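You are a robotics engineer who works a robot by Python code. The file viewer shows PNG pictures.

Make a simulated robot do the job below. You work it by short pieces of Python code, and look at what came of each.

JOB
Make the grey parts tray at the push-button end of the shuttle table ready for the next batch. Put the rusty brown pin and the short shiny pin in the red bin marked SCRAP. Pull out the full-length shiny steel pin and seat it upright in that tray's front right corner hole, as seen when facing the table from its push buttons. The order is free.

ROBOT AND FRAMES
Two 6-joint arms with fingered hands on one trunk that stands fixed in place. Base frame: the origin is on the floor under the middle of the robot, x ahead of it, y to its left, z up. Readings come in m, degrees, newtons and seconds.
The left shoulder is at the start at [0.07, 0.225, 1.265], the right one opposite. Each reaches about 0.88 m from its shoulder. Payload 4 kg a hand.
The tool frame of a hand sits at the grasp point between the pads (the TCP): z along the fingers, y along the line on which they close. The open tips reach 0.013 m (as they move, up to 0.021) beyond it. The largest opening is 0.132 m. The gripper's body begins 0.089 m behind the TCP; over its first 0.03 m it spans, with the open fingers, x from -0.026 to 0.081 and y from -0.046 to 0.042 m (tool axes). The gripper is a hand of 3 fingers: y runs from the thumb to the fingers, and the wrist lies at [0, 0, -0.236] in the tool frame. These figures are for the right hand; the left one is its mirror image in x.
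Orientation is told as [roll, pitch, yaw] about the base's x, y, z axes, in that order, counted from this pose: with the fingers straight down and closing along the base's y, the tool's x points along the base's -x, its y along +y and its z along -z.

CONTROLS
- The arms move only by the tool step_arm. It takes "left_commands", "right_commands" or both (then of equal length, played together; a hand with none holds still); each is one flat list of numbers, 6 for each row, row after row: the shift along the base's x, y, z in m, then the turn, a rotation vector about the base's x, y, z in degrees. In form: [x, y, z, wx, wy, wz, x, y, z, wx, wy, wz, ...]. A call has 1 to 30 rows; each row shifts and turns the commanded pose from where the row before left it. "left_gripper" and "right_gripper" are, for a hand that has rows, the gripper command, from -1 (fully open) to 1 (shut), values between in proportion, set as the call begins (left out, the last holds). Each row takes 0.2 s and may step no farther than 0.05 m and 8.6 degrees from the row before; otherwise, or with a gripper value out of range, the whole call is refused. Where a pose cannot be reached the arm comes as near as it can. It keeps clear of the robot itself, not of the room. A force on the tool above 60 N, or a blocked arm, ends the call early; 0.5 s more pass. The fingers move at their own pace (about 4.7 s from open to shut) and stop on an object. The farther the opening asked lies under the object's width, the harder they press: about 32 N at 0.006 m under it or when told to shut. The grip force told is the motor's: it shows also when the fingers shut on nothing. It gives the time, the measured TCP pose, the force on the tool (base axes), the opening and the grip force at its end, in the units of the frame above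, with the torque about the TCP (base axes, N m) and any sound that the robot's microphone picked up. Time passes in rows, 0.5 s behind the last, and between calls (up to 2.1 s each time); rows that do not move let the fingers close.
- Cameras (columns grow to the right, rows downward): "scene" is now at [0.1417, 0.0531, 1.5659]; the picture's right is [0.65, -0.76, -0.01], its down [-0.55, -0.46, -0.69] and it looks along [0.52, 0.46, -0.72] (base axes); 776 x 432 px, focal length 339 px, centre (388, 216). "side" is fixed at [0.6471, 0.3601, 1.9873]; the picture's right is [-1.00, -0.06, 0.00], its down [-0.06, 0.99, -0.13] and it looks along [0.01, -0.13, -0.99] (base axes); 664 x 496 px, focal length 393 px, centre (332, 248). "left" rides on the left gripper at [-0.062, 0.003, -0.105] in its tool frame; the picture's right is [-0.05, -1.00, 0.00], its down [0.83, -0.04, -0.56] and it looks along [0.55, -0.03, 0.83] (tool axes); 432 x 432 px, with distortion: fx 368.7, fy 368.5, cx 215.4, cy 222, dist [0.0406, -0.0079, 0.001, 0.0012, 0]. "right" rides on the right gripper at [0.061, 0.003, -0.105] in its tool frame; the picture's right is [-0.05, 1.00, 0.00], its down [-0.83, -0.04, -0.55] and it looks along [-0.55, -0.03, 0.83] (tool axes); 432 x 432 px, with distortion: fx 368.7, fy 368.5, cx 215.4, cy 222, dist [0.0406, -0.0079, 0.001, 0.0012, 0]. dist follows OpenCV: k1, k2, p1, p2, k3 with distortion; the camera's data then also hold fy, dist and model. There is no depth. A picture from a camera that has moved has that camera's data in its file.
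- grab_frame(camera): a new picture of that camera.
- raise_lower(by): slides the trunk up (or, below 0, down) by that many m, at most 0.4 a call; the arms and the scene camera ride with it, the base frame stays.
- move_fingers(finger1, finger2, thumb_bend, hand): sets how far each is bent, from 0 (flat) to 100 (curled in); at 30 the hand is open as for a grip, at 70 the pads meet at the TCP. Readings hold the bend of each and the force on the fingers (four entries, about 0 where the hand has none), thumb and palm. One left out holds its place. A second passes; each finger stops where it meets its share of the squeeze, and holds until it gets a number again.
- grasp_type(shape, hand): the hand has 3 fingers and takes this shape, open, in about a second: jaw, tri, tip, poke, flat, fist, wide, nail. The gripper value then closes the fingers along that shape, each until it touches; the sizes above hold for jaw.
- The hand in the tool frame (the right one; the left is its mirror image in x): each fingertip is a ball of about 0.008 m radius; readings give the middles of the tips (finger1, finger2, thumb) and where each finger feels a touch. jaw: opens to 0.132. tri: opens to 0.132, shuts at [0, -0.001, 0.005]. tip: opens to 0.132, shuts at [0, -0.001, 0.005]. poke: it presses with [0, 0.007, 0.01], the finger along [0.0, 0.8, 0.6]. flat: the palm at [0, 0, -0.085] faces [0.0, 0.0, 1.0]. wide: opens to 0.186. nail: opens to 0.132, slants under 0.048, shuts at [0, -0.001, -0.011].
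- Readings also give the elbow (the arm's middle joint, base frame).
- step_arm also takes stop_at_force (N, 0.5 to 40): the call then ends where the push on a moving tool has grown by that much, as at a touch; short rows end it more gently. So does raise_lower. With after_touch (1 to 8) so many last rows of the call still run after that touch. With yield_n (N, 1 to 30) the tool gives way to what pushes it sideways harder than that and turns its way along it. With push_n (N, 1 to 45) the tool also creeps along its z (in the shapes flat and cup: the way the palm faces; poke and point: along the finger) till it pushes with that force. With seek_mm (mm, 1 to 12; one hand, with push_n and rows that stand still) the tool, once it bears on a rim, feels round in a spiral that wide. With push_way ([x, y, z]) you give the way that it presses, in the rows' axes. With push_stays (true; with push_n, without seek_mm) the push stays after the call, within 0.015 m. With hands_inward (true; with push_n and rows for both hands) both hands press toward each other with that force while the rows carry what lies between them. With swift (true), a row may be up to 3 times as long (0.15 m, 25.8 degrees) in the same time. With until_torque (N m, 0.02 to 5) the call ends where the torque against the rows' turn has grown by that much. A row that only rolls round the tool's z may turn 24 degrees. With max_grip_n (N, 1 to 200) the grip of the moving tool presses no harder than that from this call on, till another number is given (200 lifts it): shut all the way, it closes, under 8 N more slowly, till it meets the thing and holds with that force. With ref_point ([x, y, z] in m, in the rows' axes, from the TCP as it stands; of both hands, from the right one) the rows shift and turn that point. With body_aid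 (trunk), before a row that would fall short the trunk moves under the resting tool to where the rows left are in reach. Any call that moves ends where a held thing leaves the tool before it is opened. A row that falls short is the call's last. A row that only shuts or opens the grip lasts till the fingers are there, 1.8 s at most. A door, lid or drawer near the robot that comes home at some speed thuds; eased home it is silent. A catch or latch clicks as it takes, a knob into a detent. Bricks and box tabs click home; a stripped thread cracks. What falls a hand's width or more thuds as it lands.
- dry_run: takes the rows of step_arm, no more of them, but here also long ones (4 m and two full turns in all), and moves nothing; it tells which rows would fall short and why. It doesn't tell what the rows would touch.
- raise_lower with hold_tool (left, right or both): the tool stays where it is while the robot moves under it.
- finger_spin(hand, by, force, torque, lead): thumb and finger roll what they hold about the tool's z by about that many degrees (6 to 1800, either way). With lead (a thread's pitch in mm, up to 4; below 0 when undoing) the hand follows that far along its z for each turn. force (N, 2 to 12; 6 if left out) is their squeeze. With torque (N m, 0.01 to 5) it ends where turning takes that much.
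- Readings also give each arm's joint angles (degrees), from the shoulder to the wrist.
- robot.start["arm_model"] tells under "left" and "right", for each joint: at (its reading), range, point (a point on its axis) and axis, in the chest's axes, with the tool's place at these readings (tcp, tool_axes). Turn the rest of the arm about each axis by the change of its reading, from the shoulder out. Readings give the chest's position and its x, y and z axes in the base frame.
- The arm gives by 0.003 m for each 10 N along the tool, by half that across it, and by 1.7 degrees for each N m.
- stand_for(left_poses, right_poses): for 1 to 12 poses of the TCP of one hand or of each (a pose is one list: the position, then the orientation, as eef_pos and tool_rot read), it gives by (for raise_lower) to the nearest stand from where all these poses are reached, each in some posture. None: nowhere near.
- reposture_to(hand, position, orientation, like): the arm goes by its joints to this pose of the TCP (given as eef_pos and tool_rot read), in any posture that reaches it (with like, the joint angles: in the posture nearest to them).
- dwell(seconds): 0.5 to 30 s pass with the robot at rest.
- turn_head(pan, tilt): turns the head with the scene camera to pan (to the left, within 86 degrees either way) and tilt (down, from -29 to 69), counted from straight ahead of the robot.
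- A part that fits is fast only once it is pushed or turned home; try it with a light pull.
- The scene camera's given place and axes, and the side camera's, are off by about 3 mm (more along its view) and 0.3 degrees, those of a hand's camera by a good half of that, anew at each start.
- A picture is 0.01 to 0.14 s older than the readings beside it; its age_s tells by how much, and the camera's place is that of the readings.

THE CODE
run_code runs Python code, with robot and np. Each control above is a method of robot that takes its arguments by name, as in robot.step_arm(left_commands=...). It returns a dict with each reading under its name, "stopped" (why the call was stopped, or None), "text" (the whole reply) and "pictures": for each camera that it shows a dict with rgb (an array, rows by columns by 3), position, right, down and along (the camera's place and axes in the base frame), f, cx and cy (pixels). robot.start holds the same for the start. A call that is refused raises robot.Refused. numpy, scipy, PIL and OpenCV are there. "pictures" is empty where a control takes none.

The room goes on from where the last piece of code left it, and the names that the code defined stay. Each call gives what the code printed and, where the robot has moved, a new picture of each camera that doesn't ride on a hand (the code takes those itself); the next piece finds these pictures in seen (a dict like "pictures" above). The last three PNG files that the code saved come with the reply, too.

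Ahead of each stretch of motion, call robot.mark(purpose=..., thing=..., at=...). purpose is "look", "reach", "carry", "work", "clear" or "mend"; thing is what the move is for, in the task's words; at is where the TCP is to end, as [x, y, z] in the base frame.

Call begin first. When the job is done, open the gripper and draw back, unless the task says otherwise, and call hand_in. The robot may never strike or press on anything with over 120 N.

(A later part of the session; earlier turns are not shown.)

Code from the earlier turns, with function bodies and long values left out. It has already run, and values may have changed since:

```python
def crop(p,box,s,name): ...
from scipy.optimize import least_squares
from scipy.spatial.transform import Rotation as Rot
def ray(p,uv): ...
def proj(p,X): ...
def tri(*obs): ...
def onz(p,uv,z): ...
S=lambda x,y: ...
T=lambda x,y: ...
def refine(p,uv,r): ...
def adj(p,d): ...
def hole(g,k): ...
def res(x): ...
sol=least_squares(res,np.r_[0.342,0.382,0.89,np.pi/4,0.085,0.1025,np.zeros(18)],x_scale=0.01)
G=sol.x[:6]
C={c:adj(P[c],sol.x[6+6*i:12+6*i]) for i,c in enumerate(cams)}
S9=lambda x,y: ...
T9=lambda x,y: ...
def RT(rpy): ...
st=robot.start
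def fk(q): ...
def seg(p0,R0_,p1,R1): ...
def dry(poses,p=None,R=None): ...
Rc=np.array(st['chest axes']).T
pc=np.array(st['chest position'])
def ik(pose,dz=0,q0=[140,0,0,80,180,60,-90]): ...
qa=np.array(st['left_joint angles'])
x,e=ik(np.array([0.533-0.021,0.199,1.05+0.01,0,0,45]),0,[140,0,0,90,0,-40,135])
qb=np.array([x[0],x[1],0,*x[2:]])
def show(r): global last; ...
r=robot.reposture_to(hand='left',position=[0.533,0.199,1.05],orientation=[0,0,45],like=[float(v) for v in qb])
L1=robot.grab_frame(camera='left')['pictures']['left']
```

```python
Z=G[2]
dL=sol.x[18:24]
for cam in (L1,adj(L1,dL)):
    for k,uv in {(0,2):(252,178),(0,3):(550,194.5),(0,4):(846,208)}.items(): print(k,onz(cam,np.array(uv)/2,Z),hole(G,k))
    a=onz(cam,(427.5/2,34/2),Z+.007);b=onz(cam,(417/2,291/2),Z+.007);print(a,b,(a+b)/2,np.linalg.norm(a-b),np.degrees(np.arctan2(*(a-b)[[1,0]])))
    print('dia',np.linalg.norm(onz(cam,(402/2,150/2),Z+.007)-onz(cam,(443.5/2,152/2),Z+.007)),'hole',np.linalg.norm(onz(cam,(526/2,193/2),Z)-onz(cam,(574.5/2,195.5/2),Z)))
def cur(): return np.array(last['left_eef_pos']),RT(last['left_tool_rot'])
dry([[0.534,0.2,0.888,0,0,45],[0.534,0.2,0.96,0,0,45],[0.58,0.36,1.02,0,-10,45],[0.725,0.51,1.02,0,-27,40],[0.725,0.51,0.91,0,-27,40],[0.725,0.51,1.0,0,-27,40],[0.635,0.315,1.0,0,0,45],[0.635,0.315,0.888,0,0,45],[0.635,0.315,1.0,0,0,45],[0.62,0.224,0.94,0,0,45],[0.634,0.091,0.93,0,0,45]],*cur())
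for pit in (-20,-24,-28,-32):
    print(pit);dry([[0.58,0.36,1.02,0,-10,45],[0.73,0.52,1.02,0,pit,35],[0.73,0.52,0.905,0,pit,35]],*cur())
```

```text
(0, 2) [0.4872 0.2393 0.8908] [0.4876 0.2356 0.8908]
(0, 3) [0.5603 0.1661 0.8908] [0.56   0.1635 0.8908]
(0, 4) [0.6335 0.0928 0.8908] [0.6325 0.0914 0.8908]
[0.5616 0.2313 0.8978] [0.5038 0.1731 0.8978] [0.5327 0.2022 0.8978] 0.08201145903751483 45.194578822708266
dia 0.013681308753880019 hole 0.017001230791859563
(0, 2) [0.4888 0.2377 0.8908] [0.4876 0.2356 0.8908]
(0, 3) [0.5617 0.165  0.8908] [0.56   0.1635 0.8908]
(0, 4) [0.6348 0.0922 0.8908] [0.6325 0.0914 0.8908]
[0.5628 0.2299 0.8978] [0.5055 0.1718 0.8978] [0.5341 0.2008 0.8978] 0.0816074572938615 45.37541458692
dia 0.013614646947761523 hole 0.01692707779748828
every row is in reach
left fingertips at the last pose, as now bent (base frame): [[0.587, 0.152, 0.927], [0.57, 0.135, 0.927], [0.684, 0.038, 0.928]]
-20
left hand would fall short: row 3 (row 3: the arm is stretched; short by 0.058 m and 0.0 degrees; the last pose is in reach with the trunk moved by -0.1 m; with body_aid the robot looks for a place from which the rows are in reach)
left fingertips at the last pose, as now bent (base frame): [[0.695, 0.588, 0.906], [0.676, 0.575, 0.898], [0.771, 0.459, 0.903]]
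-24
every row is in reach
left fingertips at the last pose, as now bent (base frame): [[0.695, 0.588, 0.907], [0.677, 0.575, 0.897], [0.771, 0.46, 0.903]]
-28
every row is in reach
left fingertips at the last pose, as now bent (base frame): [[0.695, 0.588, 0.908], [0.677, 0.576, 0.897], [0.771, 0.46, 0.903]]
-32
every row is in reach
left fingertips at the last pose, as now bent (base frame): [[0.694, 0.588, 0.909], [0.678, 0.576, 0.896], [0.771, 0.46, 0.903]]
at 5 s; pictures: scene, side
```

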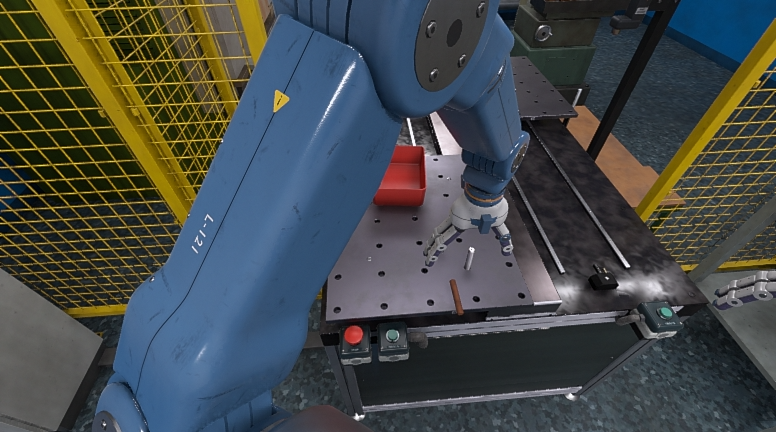

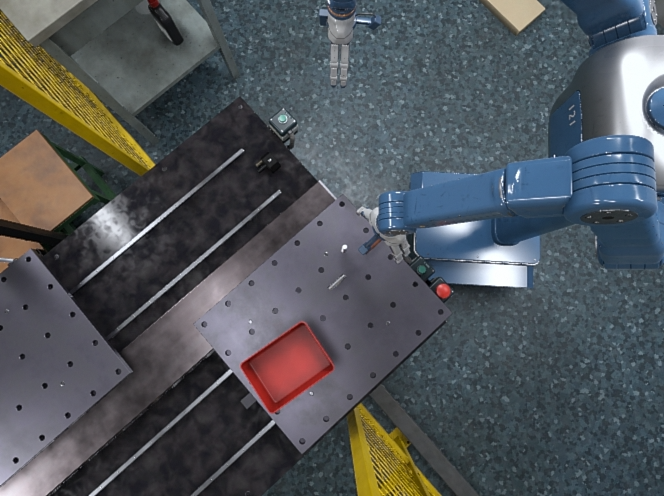

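```python
from scipy.interpolate import PchipInterpolator
def path(wps,n=None,v=0.03,w=6.0,start=None):
    """smooth rows from the present pose through waypoints [x,y,z,r,p,y]"""
    s0=list(last['left_eef_pos'])+list(last['left_tool_rot']) if start is None else start
    W=np.array([s0]+[list(q) for q in wps],float)
    d=np.maximum(np.linalg.norm(np.diff(W[:,:3],axis=0),axis=1)/v,np.linalg.norm(np.diff(W[:,3:],axis=0),axis=1)/w)+1e-6
    s=np.r_[0,np.cumsum(d)];f=PchipInterpolator(s,W)
    n=n or min(30,max(2,int(np.ceil(s[-1]*1.35))))
    t=np.linspace(0,1,n+1);u=0.35*t+0.65*(3*t*t-2*t**3)
    Q=f(u*s[-1]);rows=[]
    for a,b in zip(Q[:-1],Q[1:]): rows+=seg(a[:3],RT(a[3:]),b[:3],RT(b[3:]))
    return [float(x) for x in rows]
gv=lambda gap:1-2*gap/0.132
def tips(): 
    p,R=cur();return np.array([p+R@np.array(t) for t in last['left_fingertips']])
def look(name='a.png'):
    p=robot.grab_frame(camera='left')['pictures']['left'];crop(p,(0,0,432,432),2,name);return p
robot.mark(purpose='reach',thing='rusty brown pin',at=[0.5335,0.201,0.893])
r=robot.step_arm(left_commands=path([[0.5333,0.2015,0.925,0,0,45.2]],n=18),left_gripper=gv(0.026));show(r);print(tips())
L2=look()
```

```text
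stopped: None
time: 9.9
left_eef_pos: [0.5299, 0.2022, 0.9268]
left_tool_rot: [0.1, 0.0, 45.5]
left_wrist_force: [-0.3, 0.3, 0.7]
left_torque: [-0.02, 0.01, 0.0]
left_finger_gap: 0.0245
left_grip_force: 0.1
left_shape: nail
left_bend: [68.0, 68.0, 51.0]
left_finger forces: [0.0, 0.0, 0.0, 0.1, 0.1, 0.0]
left_fingertips: [[-0.0116, 0.0208, -0.0109], [0.0118, 0.0207, -0.0109], [-0.0004, -0.0222, -0.0115]]
left_joint angles: [128.9, -4.7, 0.0, 102.3, 6.6, -25.6, 133.3]
left_elbow: [0.3387, 0.1993, 1.4469]
left joints allow a turn about the tool's z of: [300.0, -30.0]
trunk travel left (down, up): [-0.798, 0.042]
[[0.5232 0.225  0.9377]
 [0.5069 0.2083 0.9377]
 [0.546  0.1869 0.9383]]
at 10 s; pictures: scene, side, a.png
```

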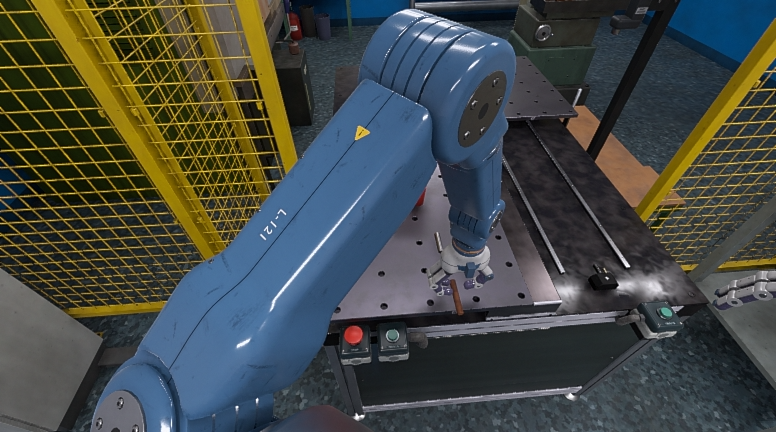

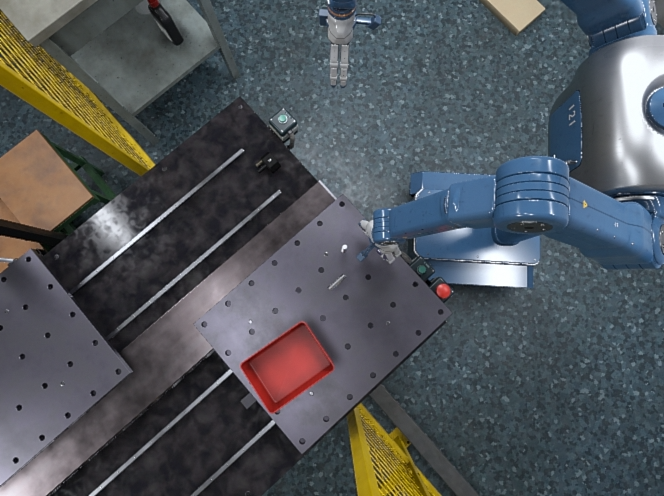

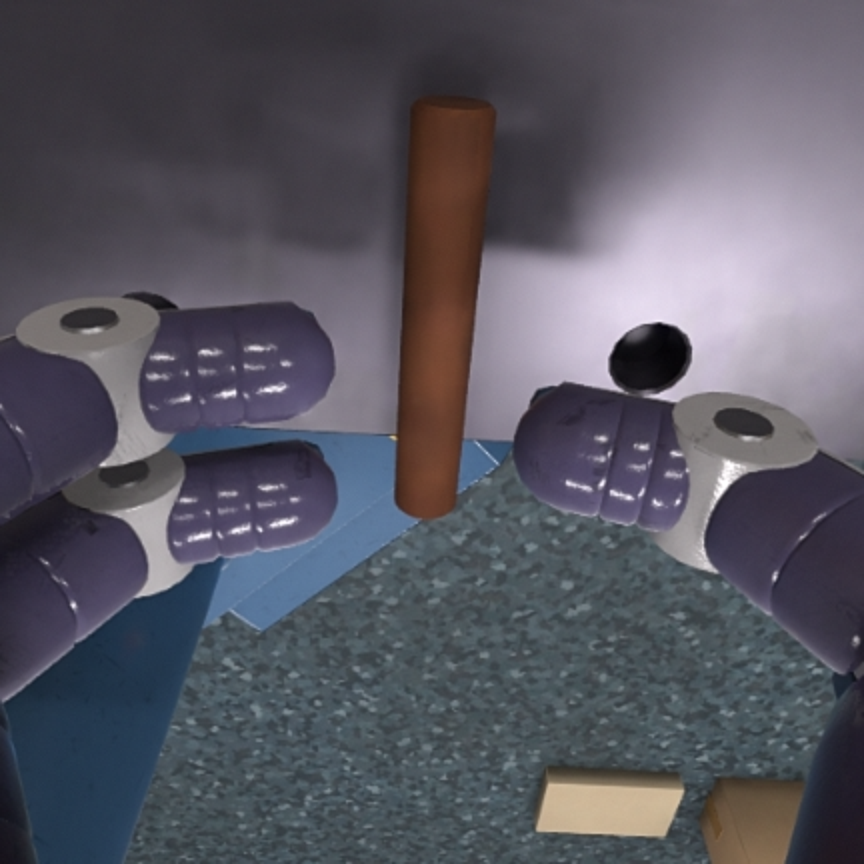

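```python
for cam in (L2,adj(L2,dL)):
    a=onz(cam,(454/2,107/2),Z+.007);b=onz(cam,(426/2,500/2),Z+.007);print(a,b,(a+b)/2,np.linalg.norm(a-b),np.degrees(np.arctan2(*(a-b)[[1,0]])))
    print(onz(cam,(650.5/2,358/2),Z),proj(cam,tips())*2)
print(tri((L1,(275,97.25)),(L2,(650.5/2,358/2))))
```

```text
[0.5596 0.2301 0.8978] [0.5006 0.171  0.8978] [0.5301 0.2006 0.8978] 0.08344889586780317 45.04383746224385
[0.5583 0.164  0.8908] [[290.8488 368.1954]
 [299.2727 496.6001]
 [575.7898 447.788 ]]
[0.5607 0.2289 0.8978] [0.5025 0.1702 0.8978] [0.5316 0.1996 0.8978] 0.08266235448180168 45.224131236206965
[0.5597 0.1634 0.8908] [[276.8697 369.9438]
 [286.4537 499.5727]
 [565.488  450.8963]]
(array([0.5599, 0.1684, 0.8982]), [0.0009, 0.0009])
at 10 s; pictures: none, as the robot has not moved
```

```python
rows=[0.0011,-0.0014,-0.014,0,0,-0.2, 0,0,-0.012,0,0,0]+[0,0,-0.002,0,0,0]*9
r=robot.step_arm(left_commands=rows,stop_at_force=3);show(r);print(tips())
L3=look()
```

```text
stopped: stopped in row 11 (left hand): the force on the tool changed by as much as was asked; the commanded pose now lies on the row's line, as far along as the tool got
time: 13.2
left_eef_pos: [0.5294, 0.201, 0.887]
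left_tool_rot: [0.2, 0.1, 45.0]
left_wrist_force: [-0.3, -0.1, 0.0]
left_torque: [-0.02, -0.02, 0.01]
left_finger_gap: 0.0247
left_grip_force: 0.0
left_shape: nail
left_bend: [68.0, 68.0, 51.0]
left_finger forces: [0.1, 0.0, 0.0, 0.0, 0.2, 0.0]
left_fingertips: [[-0.0116, 0.0208, -0.0109], [0.0118, 0.0207, -0.0109], [-0.0004, -0.0222, -0.0115]]
left_joint angles: [122.8, -4.8, 0.0, 99.6, 6.3, -22.3, 133.3]
left_elbow: [0.3579, 0.1986, 1.4161]
left joints allow a turn about the tool's z of: [300.0, -30.0]
trunk travel left (down, up): [-0.798, 0.042]
stopped in row 11 (left hand): the force on the tool changed by as much as was asked; the commanded pose now lies on the row's line, as far along as the tool got
[[0.5229 0.2239 0.898 ]
 [0.5065 0.2073 0.898 ]
 [0.5454 0.1856 0.8984]]
at 13 s; pictures: scene, side, a.png
```

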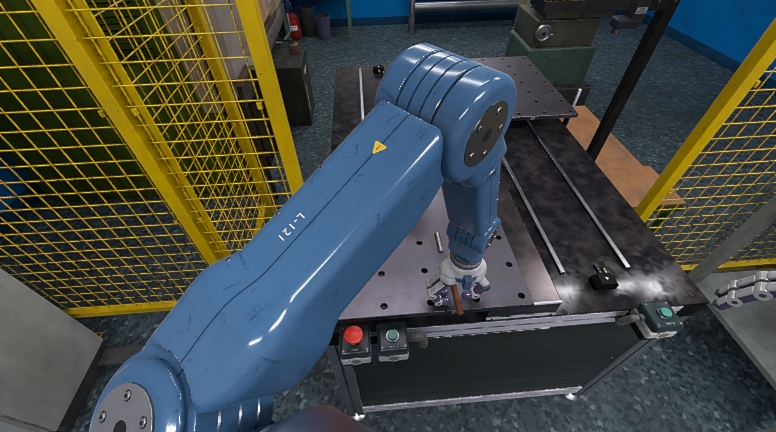

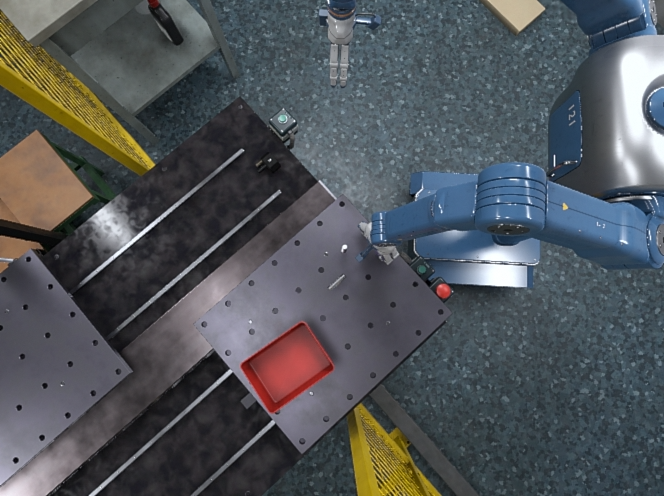

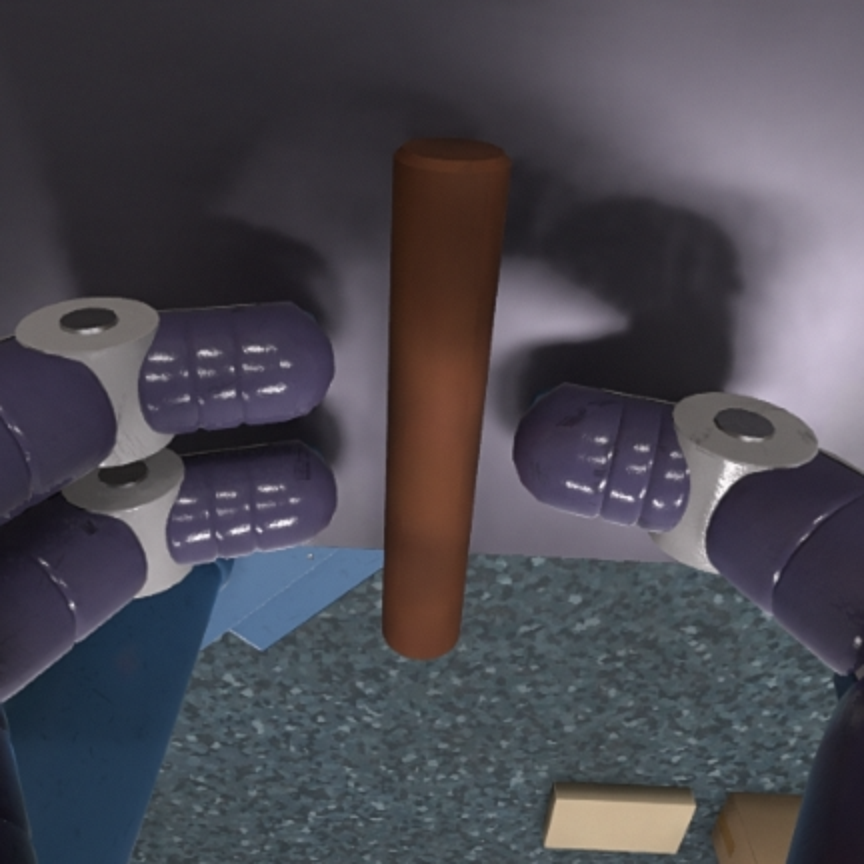

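```python
r=robot.step_arm(left_commands=[0]*6*4,left_gripper=1,max_grip_n=6,push_n=3);show(r);print(tips())
L4=look()
```

```text
stopped: None
time: 15.4
left_eef_pos: [0.5297, 0.2017, 0.8857]
left_tool_rot: [0.2, 0.1, 45.0]
left_wrist_force: [0.4, -0.1, 2.7]
left_mean force: [0.04, 0.62, 3.87]
left_torque: [0.02, 0.01, 0.01]
left_finger_gap: 0.0098
left_grip_force: 6.7
left_shape: nail
left_bend: [73.0, 73.0, 55.0]
left_finger forces: [3.2, 3.3, 0.0, 0.0, 5.8, 0.0]
left_fingertips: [[-0.0118, 0.0111, -0.0113], [0.0114, 0.0111, -0.0114], [-0.0006, -0.0158, -0.0128]]
left_touch: [[-0.0119, 0.0063, -0.0101], [0.012, 0.0056, -0.0099], [0.0005, -0.0084, -0.0124]]
left_joint angles: [122.7, -4.8, 0.0, 99.5, 6.2, -22.3, 133.4]
left_elbow: [0.3584, 0.198, 1.4123]
left joints allow a turn about the tool's z of: [300.0, -30.0]
trunk travel left (down, up): [-0.798, 0.042]
[[0.5302 0.2179 0.897 ]
 [0.5138 0.2015 0.8972]
 [0.5413 0.1909 0.8984]]
at 15 s; pictures: scene, side, a.png
```

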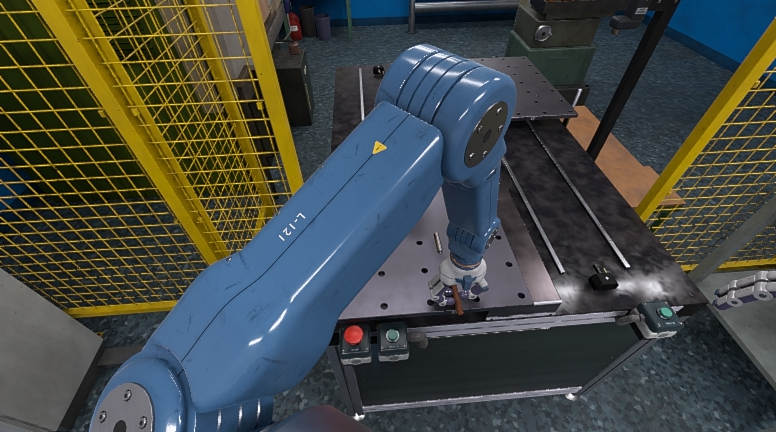

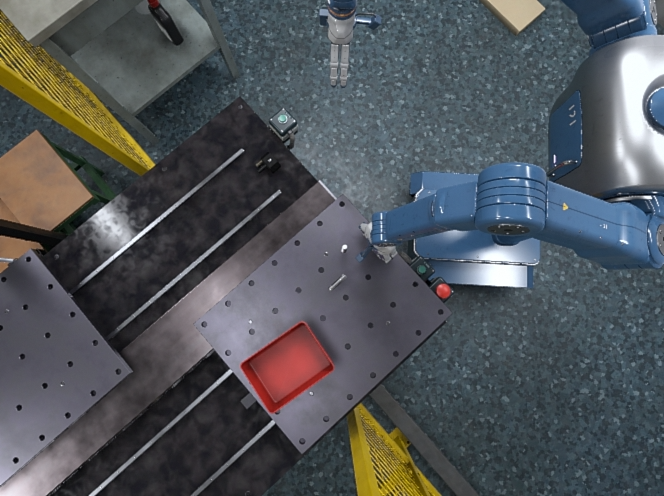

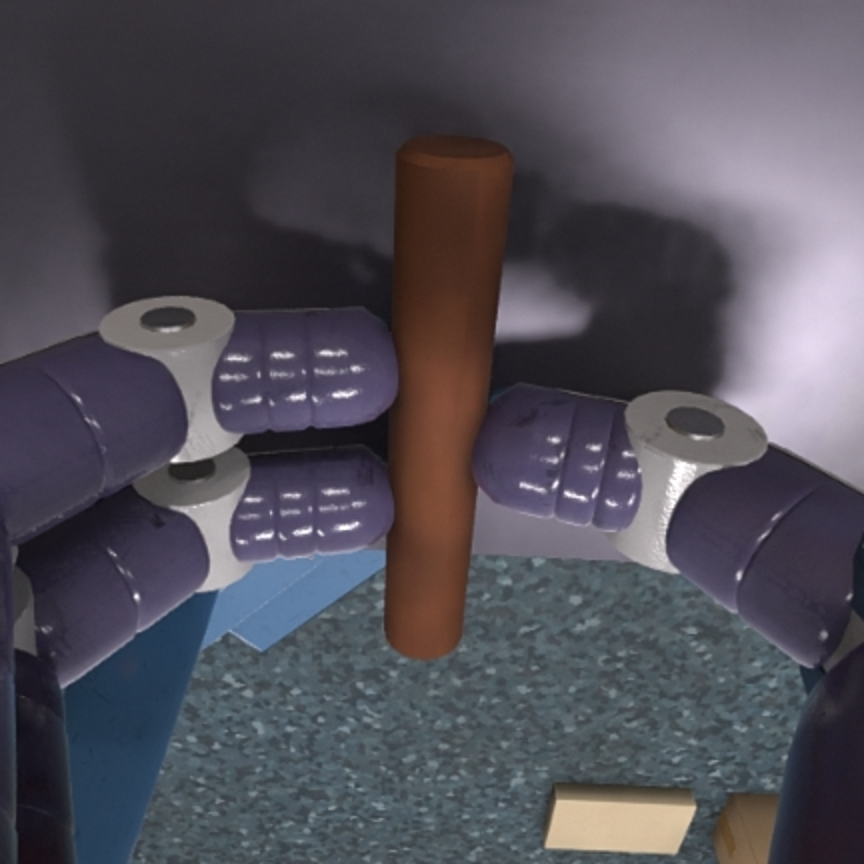

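```python
robot.mark(purpose='carry',thing='rusty brown pin',at=[0.727,0.518,0.91])
r=robot.step_arm(left_commands=[0,0,0.008,0,0,0]*4);show(r)
L5=look()
```

```text
stopped: None
time: 16.7
left_eef_pos: [0.5307, 0.2016, 0.9171]
left_tool_rot: [0.3, 0.1, 45.0]
left_wrist_force: [-0.7, 0.2, -1.1]
left_torque: [-0.01, 0.0, -0.03]
left_finger_gap: 0.0093
left_grip_force: 5.9
left_shape: nail
left_bend: [73.0, 73.0, 55.0]
left_finger forces: [2.2, 2.2, 0.0, 0.0, 4.3, 0.0]
left_fingertips: [[-0.0118, 0.0111, -0.0113], [0.0114, 0.0111, -0.0114], [-0.0006, -0.0158, -0.0128]]
left_touch: [[-0.0123, 0.0059, -0.0106], [0.0122, 0.0049, -0.0114], [-0.0002, -0.0086, -0.0108]]
left_joint angles: [127.5, -4.9, 0.0, 101.6, 6.5, -25.1, 133.1]
left_elbow: [0.3452, 0.2, 1.4379]
left joints allow a turn about the tool's z of: [300.0, -30.0]
trunk travel left (down, up): [-0.798, 0.042]
at 17 s; pictures: scene, side, a.png
```

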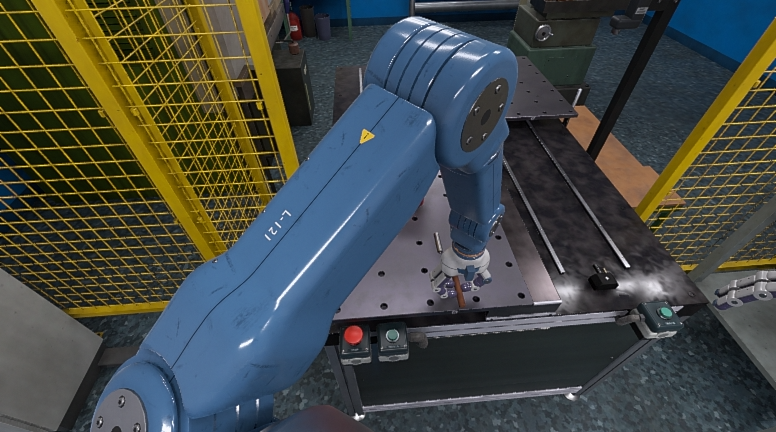

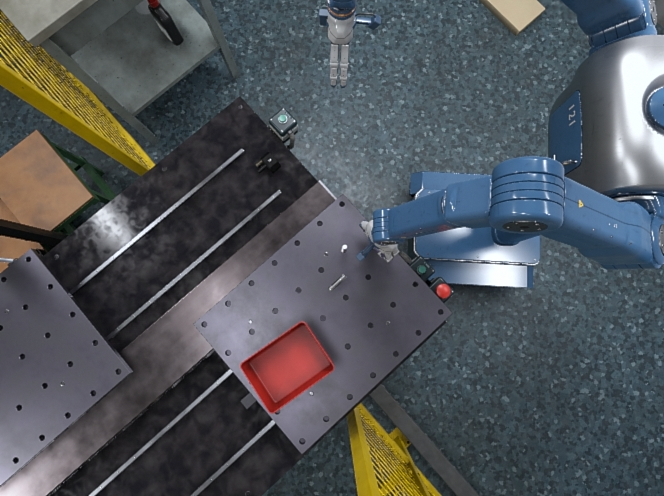

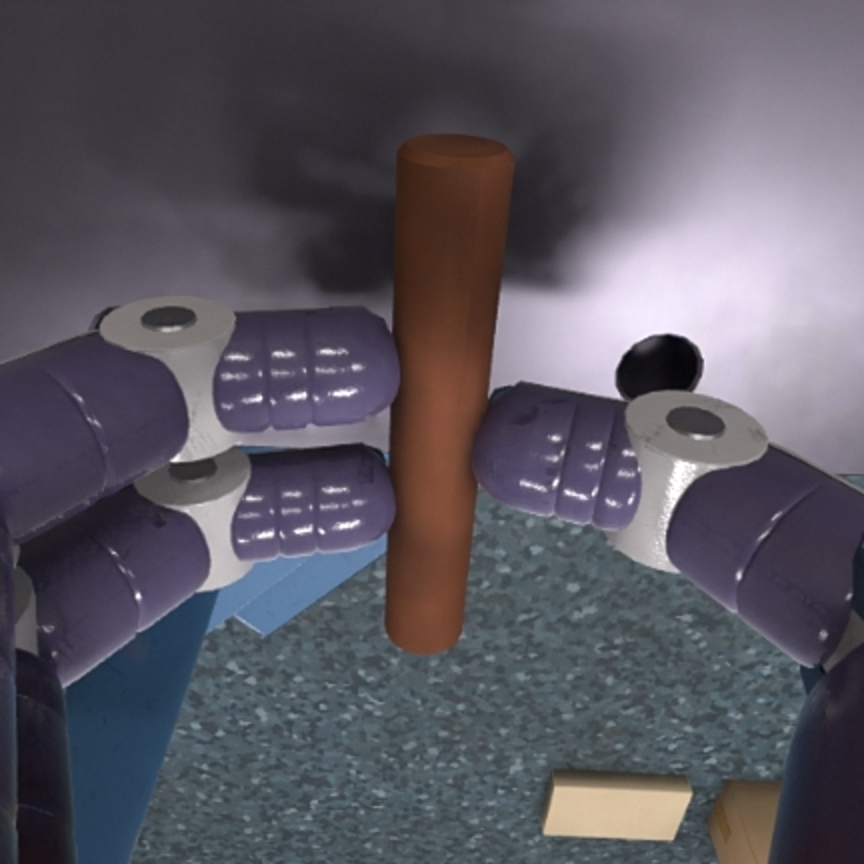

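```python
sc=robot.grab_frame(camera='scene')['pictures']['scene'];sd=robot.grab_frame(camera='side')['pictures']['side']
crop(sc,(410,220,520,320),9,'a.png')
acc=np.mean([robot.grab_frame(camera='side')['pictures']['side']['rgb'] for i in range(4)],0).astype(np.uint8)
crop(acc,(230,310,345,425),9,'b.png')
```

```text
at 17 s; pictures: a.png, b.png
```

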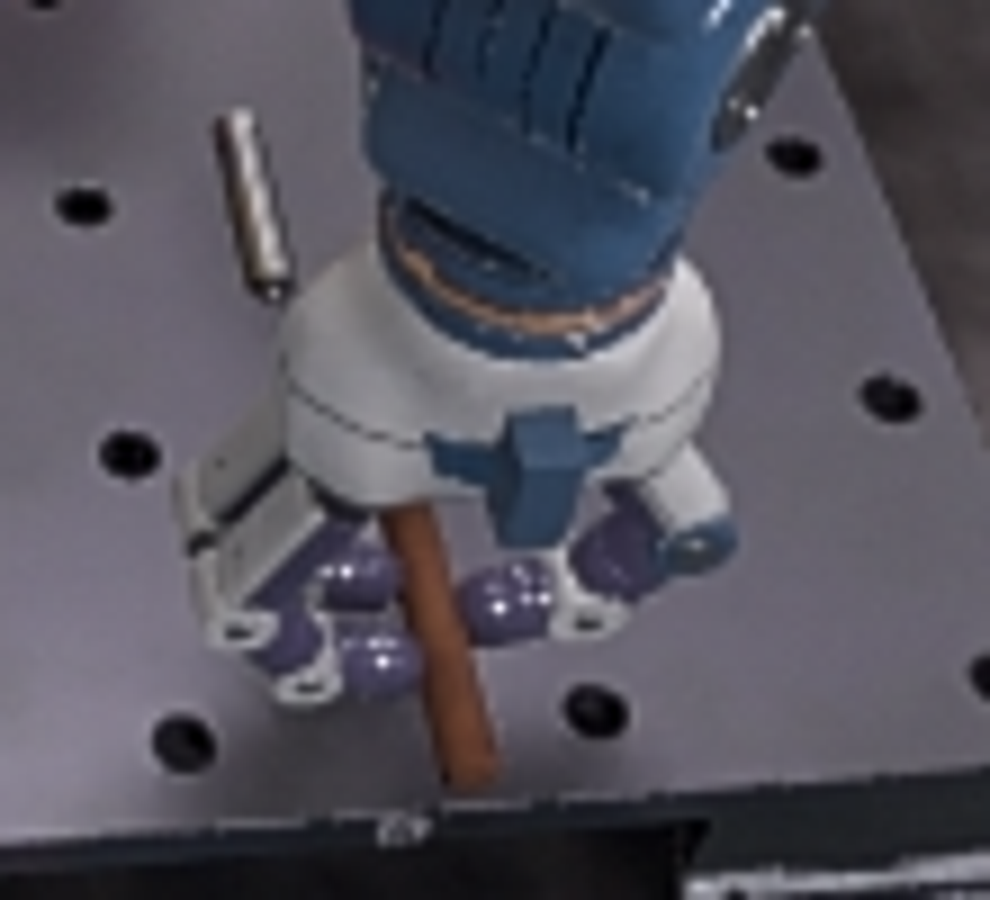

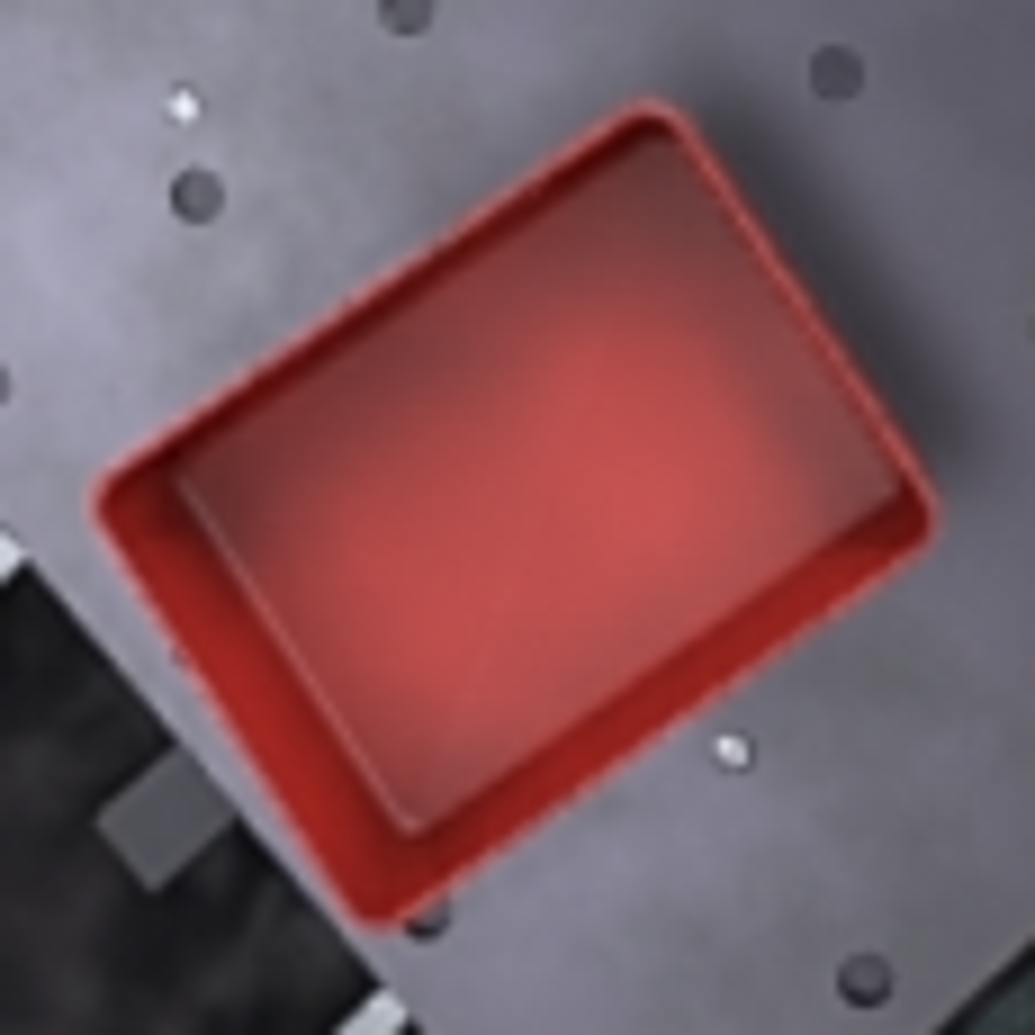

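```python
scA=adj(sc,sol.x[6:12]);p,R=cur()
def ontool(cam,uv,ax,val):
    o,d=ray(cam,uv);o=R.T@(o-p);d=R.T@d;return o+d*(val-o[ax])/d[ax]
U=lambda x,y:(410+x/9,220+y/9)
print('f1',ontool(scA,U(172,490),0,-0.021),'f2',ontool(scA,U(208,630),0,0.021),'th',ontool(scA,U(738,540),0,0.0))
for uv in [(545,412),(545,460),(535,545)]: print('blk',ontool(scA,U(*uv),1,0.0),ontool(scA,U(*uv),1,-0.003))
# block in the first pictures
p0=np.array(st['left_eef_pos']);Rs=RT(st['left_tool_rot'])
for uv0,uv1 in [((42,62),(545,435)),((45,137),(535,545))]:
    o,d=ray(C['scene'],S(*uv0));o0=Rs.T@(o-p0);d0=Rs.T@d
    o,d=ray(scA,U(*uv1));o1=R.T@(o-p);d1=R.T@d
    t=np.linalg.lstsq(np.c_[d0,-d1],o1-o0,rcond=None)[0];print('blk tri',o0+d0*t[0],o1+d1*t[1])
V=lambda x,y:(230+x/9,310+y/9)
rim=np.array([onz(C['side'],V(*q),0.96) for q in [(660,92),(948,528),(372,938),(85,495)]]);print(rim,np.linalg.norm(rim-np.roll(rim,1,0),axis=1))
fl=np.array([onz(C['side'],V(*q),0.893) for q in [(660,125),(900,492),(412,838),(170,470)]]);print(fl,np.linalg.norm(fl-np.roll(fl,1,0),axis=1))
nb=(rim[0]+rim[1])/2;ab=(rim[2]+rim[3])/2-nb;ab/=np.linalg.norm(ab);print(nb,ab,np.degrees(np.arctan2(ab[1],ab[0])))
```

```text
f1 [-0.021   0.0591 -0.0433] f2 [ 0.021   0.0586 -0.0502] th [ 0.     -0.0711 -0.0377]
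blk [ 0.0301  0.     -0.139 ] [ 0.0242 -0.003  -0.1304]
blk [ 0.0359  0.     -0.1306] [ 0.0301 -0.003  -0.1219]
blk [ 0.0423  0.     -0.1095] [ 0.0366 -0.003  -0.1004]
blk tri [ 0.0334  0.0006 -0.1377] [ 0.0343  0.0007 -0.1371]
blk tri [ 0.0385 -0.0017 -0.1051] [ 0.0392 -0.0016 -0.1046]
[[0.7169 0.4216 0.96  ]
 [0.6272 0.5383 0.96  ]
 [0.7814 0.6586 0.96  ]
 [0.8721 0.5436 0.96  ]] [0.1973 0.1472 0.1956 0.1465]
[[0.7208 0.4355 0.893 ]
 [0.641  0.54   0.893 ]
 [0.7804 0.6487 0.893 ]
 [0.8616 0.5465 0.893 ]] [0.1794 0.1316 0.1768 0.1305]
[0.6721 0.4799 0.96  ] [0.7873 0.6166 0.    ] 38.06817646276025
at 17 s; pictures: none, as the robot has not moved
```

```python
lb=np.array([-ab[1],ab[0],0])
def binp(s,z,off=0.006): return list((nb+ab*s+lb*off)[:2])+[z]
rows=path([[0.533,0.225,0.978,0,0,45],[0.60,0.37,1.012,0,-7,43],binp(0.04,1.005)+[0,-24,38.5],binp(0.076,0.965)+[0,-27,38]],v=0.03)
d=robot.dry_run(left_commands=rows+[0.002,0.001,-0.055,0,0,0]);print(len(rows)//6,d['text'])
if 'every row' in d['text']:
    robot.mark(purpose='carry',thing='rusty brown pin',at=[float(v) for v in binp(0.078,0.912)])
    r=robot.step_arm(left_commands=rows,max_grip_n=8);show(r);L6=look()
```

```text
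21 every row is in reach
left fingertips at the last pose, as now bent (base frame): [[0.728, 0.544, 0.926], [0.711, 0.53, 0.915], [0.736, 0.515, 0.921]]
stopped: None
time: 21.6
left_eef_pos: [0.7268, 0.5297, 0.9668]
left_tool_rot: [-0.3, -26.7, 37.8]
left_wrist_force: [-0.2, -0.4, -1.0]
left_torque: [-0.01, -0.02, -0.01]
left_finger_gap: 0.0078
left_grip_force: 8.1
left_shape: nail
left_bend: [73.0, 73.0, 56.0]
left_finger forces: [3.3, 3.5, 0.0, 0.1, 6.3, 0.1]
left_fingertips: [[-0.0118, 0.0111, -0.0113], [0.0118, 0.0107, -0.0107], [-0.0008, -0.0161, -0.0108]]
left_touch: [[-0.0118, 0.004, -0.0104], [0.011, 0.004, -0.0101], [0.0002, -0.0098, -0.0095]]
left_joint angles: [109.5, 26.1, 0.0, 50.1, -24.3, -32.3, 119.0]
left_elbow: [0.3518, 0.3694, 1.3321]
left joints allow a turn about the tool's z of: [280.0, -50.0]
trunk travel left (down, up): [-0.798, 0.042]
at 22 s; pictures: scene, side, a.png
```

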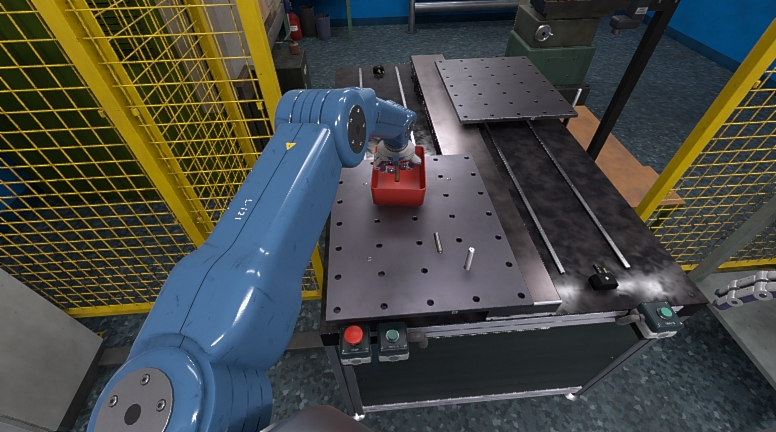

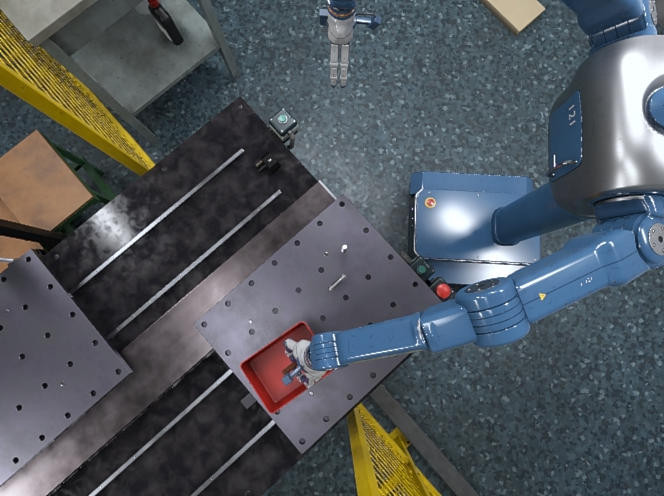

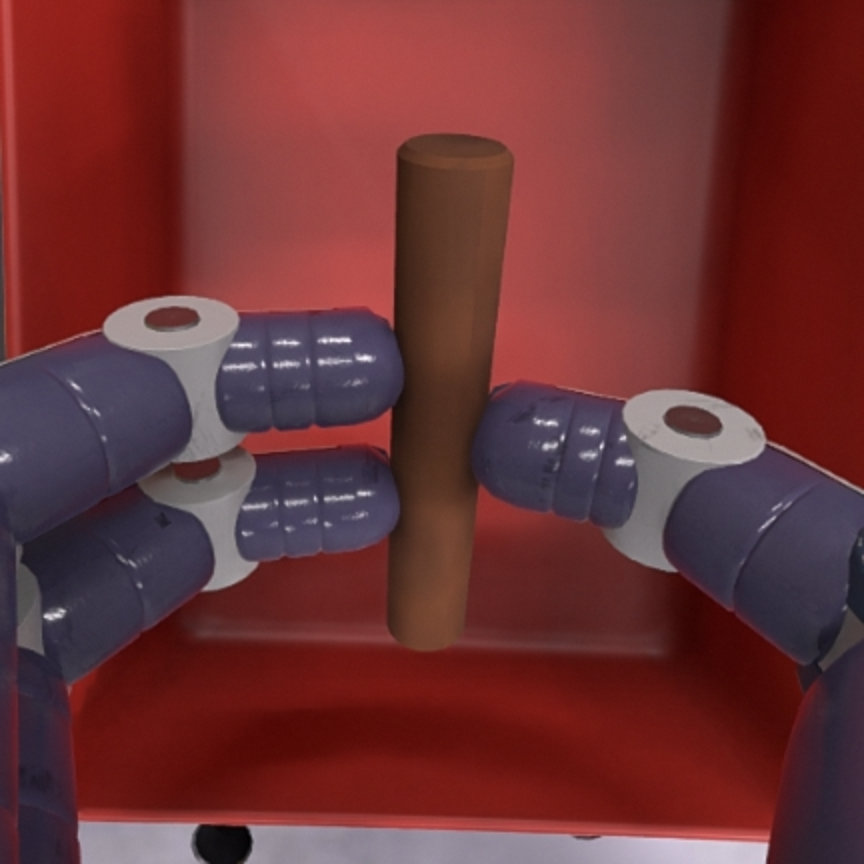

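```python
cam=adj(L6,dL*0.7);p,R=cur()
bc=lambda X:np.array([(X-nb)@ab,(X-nb)@lb,X[2]])
for n,uv,z in [('floorL',(180,100),.892),('floorL',(177,630),.892),('floorR',(742,100),.892),('floorR',(678,655),.892),('rimL',(10,200),.96),('rimN',(430,826),.96)]: print(n,bc(onz(cam,np.array(uv)/2,z)))
print('tcp',bc(p))
for t in [(-.021,.059,-.045),(.021,.059,-.045),(0,-.071,-.038),(.042,0,-.104),(.0405,0,-.003)]: print(t,bc(p+R@np.array(t)))
crop(seen['scene'],(350,120,450,220),9,'b.png')
```

```text
floorL [0.1426 0.0679 0.892 ]
floorL [0.0058 0.0686 0.892 ]
floorR [ 0.1498 -0.0724  0.892 ]
floorR [ 0.0032 -0.069   0.892 ]
rimL [0.1049 0.0745 0.96  ]
rimN [-0.003   0.0015  0.96  ]
tcp [0.0738 0.0054 0.9668]
(-0.021, 0.059, -0.045) [0.0727 0.0647 1.0162]
(0.021, 0.059, -0.045) [0.0352 0.0648 0.9973]
(0, -0.071, -0.038) [ 0.0562 -0.0653  1.0011]
(0.042, 0, -0.104) [-0.0105  0.0064  1.0408]
(0.0405, 0, -0.003) [0.0363 0.0056 0.9513]
at 22 s; pictures: b.png
```

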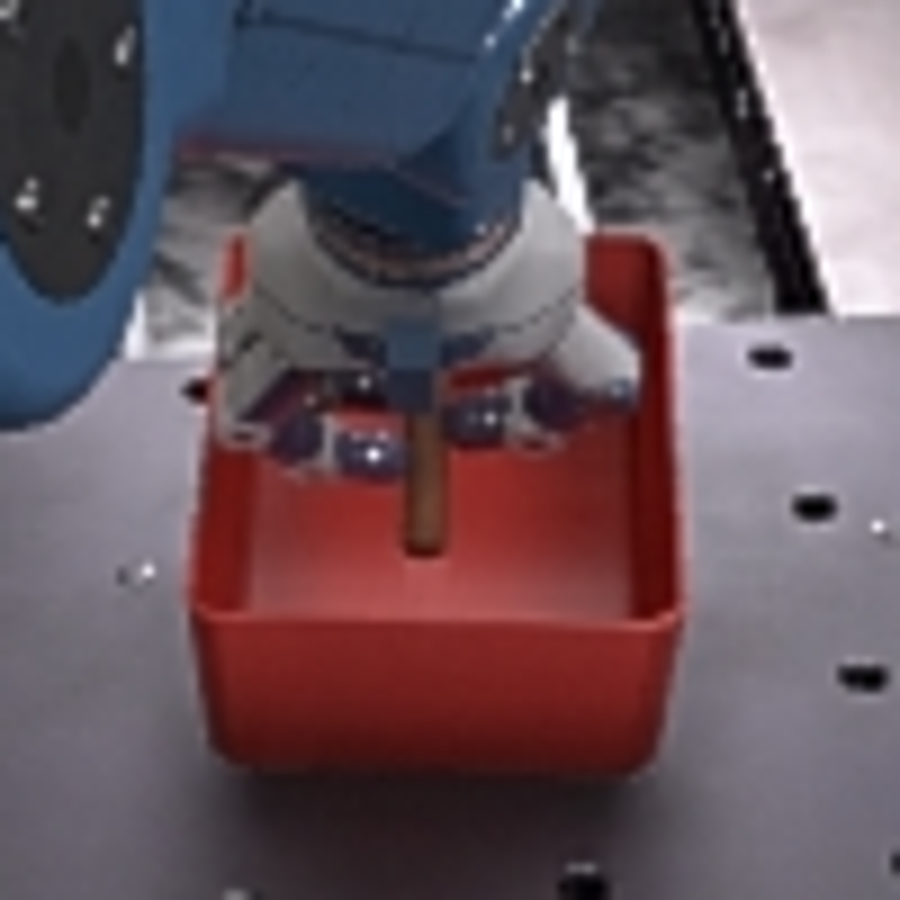

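```python
rows=path([binp(0.079,0.912,0.004)+[-0.3,-26.7,37.8]],n=6)
r=robot.step_arm(left_commands=rows,stop_at_force=3);show(r)
if r['left_eef_pos'][2]<0.92:
    robot.mark(purpose='clear',thing='rusty brown pin',at=[float(v) for v in binp(0.05,0.99)])
    r=robot.step_arm(left_commands=[0]*6,left_gripper=gv(0.021));show(r)
L7=look()
```

```text
stopped: None
time: 24.2
left_eef_pos: [0.734, 0.5333, 0.9103]
left_tool_rot: [-0.3, -26.5, 37.8]
left_wrist_force: [0.1, 0.4, -0.7]
left_torque: [0.0, -0.01, -0.01]
left_finger_gap: 0.0078
left_grip_force: 8.1
left_shape: nail
left_bend: [73.0, 73.0, 56.0]
left_finger forces: [2.9, 4.0, 0.0, 0.0, 6.3, 0.0]
left_fingertips: [[-0.0118, 0.0111, -0.0113], [0.0118, 0.0107, -0.0107], [0.0, -0.0153, -0.0118]]
left_touch: [[-0.0118, 0.0048, -0.0096], [0.0121, 0.0053, -0.0099], [0.0, -0.0086, -0.0099]]
left_joint angles: [98.3, 24.6, 0.0, 39.7, -16.1, -31.8, 114.5]
left_elbow: [0.3648, 0.36, 1.278]
left joints allow a turn about the tool's z of: [280.0, -60.0]
trunk travel left (down, up): [-0.798, 0.042]
stopped: None
time: 25.3
left_eef_pos: [0.7343, 0.5336, 0.9101]
left_tool_rot: [-0.5, -26.5, 38.0]
left_wrist_force: [0.6, 0.1, -0.2]
left_mean force: [0.08, 0.18, -0.09]
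left_torque: [-0.01, 0.01, 0.0]
left_finger_gap: 0.0193
left_grip_force: 0.0
left_shape: nail
left_bend: [69.0, 70.0, 52.0]
left_finger forces: [0.1, 0.0, 0.0, 0.0, 0.1, 0.1]
left_fingertips: [[-0.0128, 0.0178, -0.0094], [0.012, 0.0183, -0.0115], [0.0001, -0.0207, -0.0112]]
left_joint angles: [98.0, 24.5, 0.0, 39.1, -15.7, -32.1, 114.5]
left_elbow: [0.3642, 0.3588, 1.2739]
left joints allow a turn about the tool's z of: [280.0, -60.0]
trunk travel left (down, up): [-0.798, 0.042]
at 25 s; pictures: scene, side, a.png
```

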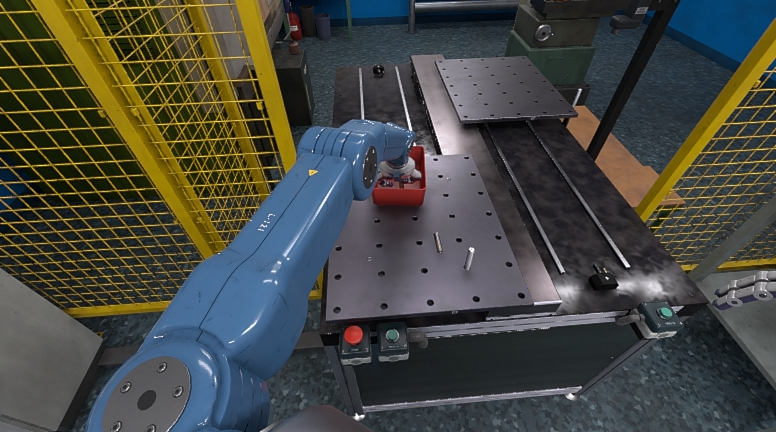

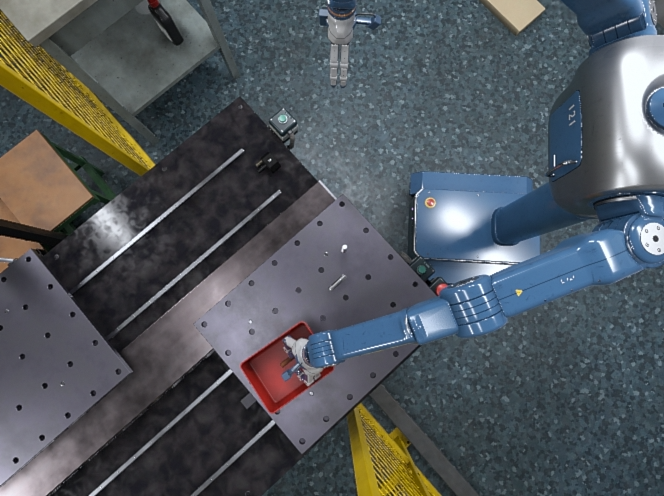

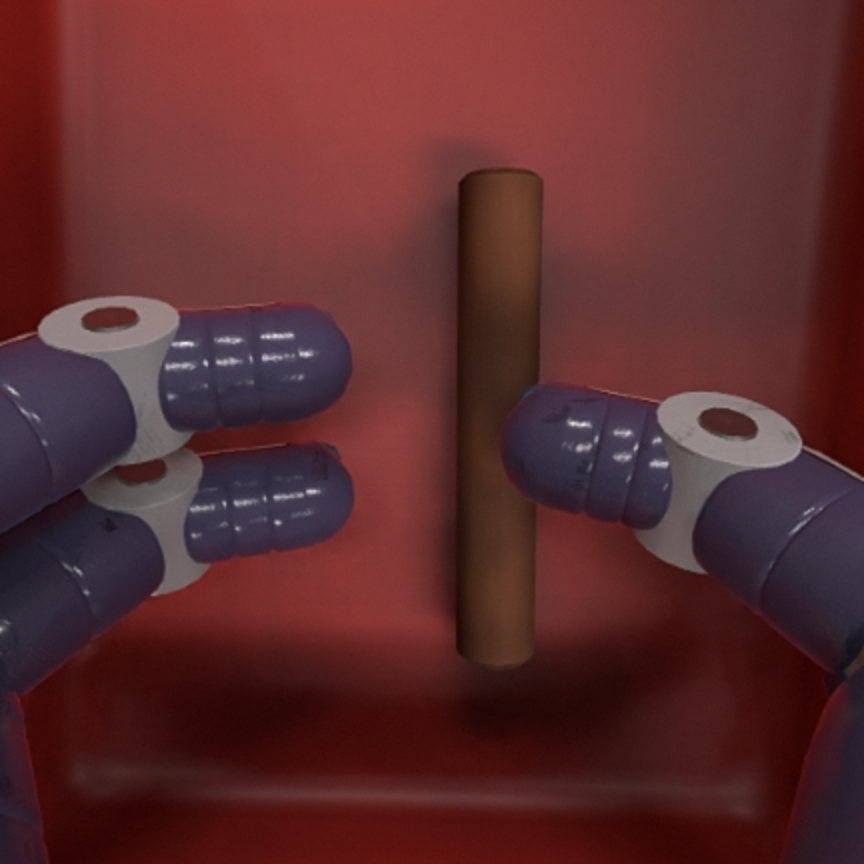

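```python
robot.mark(purpose='reach',thing='short shiny pin',at=[0.633,0.317,0.887])
rows=path([binp(0.066,0.975,0.005)+[0,-26,38],binp(0.0,0.995,-0.015)+[0,-17,40],[0.645,0.36,0.98,0,-3,43.5],[0.633,0.317,0.925,0,0,44]],v=0.03)
r=robot.step_arm(left_commands=rows);show(r);L8=look()
```

```text
stopped: None
time: 29.4
left_eef_pos: [0.6323, 0.3165, 0.9274]
left_tool_rot: [0.2, -0.4, 44.2]
left_wrist_force: [-0.4, 0.6, -0.3]
left_torque: [0.01, -0.02, -0.04]
left_finger_gap: 0.0194
left_grip_force: 0.0
left_shape: nail
left_bend: [69.0, 69.0, 53.0]
left_finger forces: [0.0, 0.1, 0.0, 0.1, 0.0, 0.0]
left_fingertips: [[-0.0128, 0.0178, -0.0094], [0.012, 0.0183, -0.0115], [0.0001, -0.0207, -0.0112]]
left_joint angles: [116.5, 11.3, 0.0, 71.7, -7.6, -43.4, 129.4]
left_elbow: [0.3666, 0.2874, 1.3802]
left joints allow a turn about the tool's z of: [300.0, -40.0]
trunk travel left (down, up): [-0.798, 0.042]
at 29 s; pictures: scene, side, a.png
```

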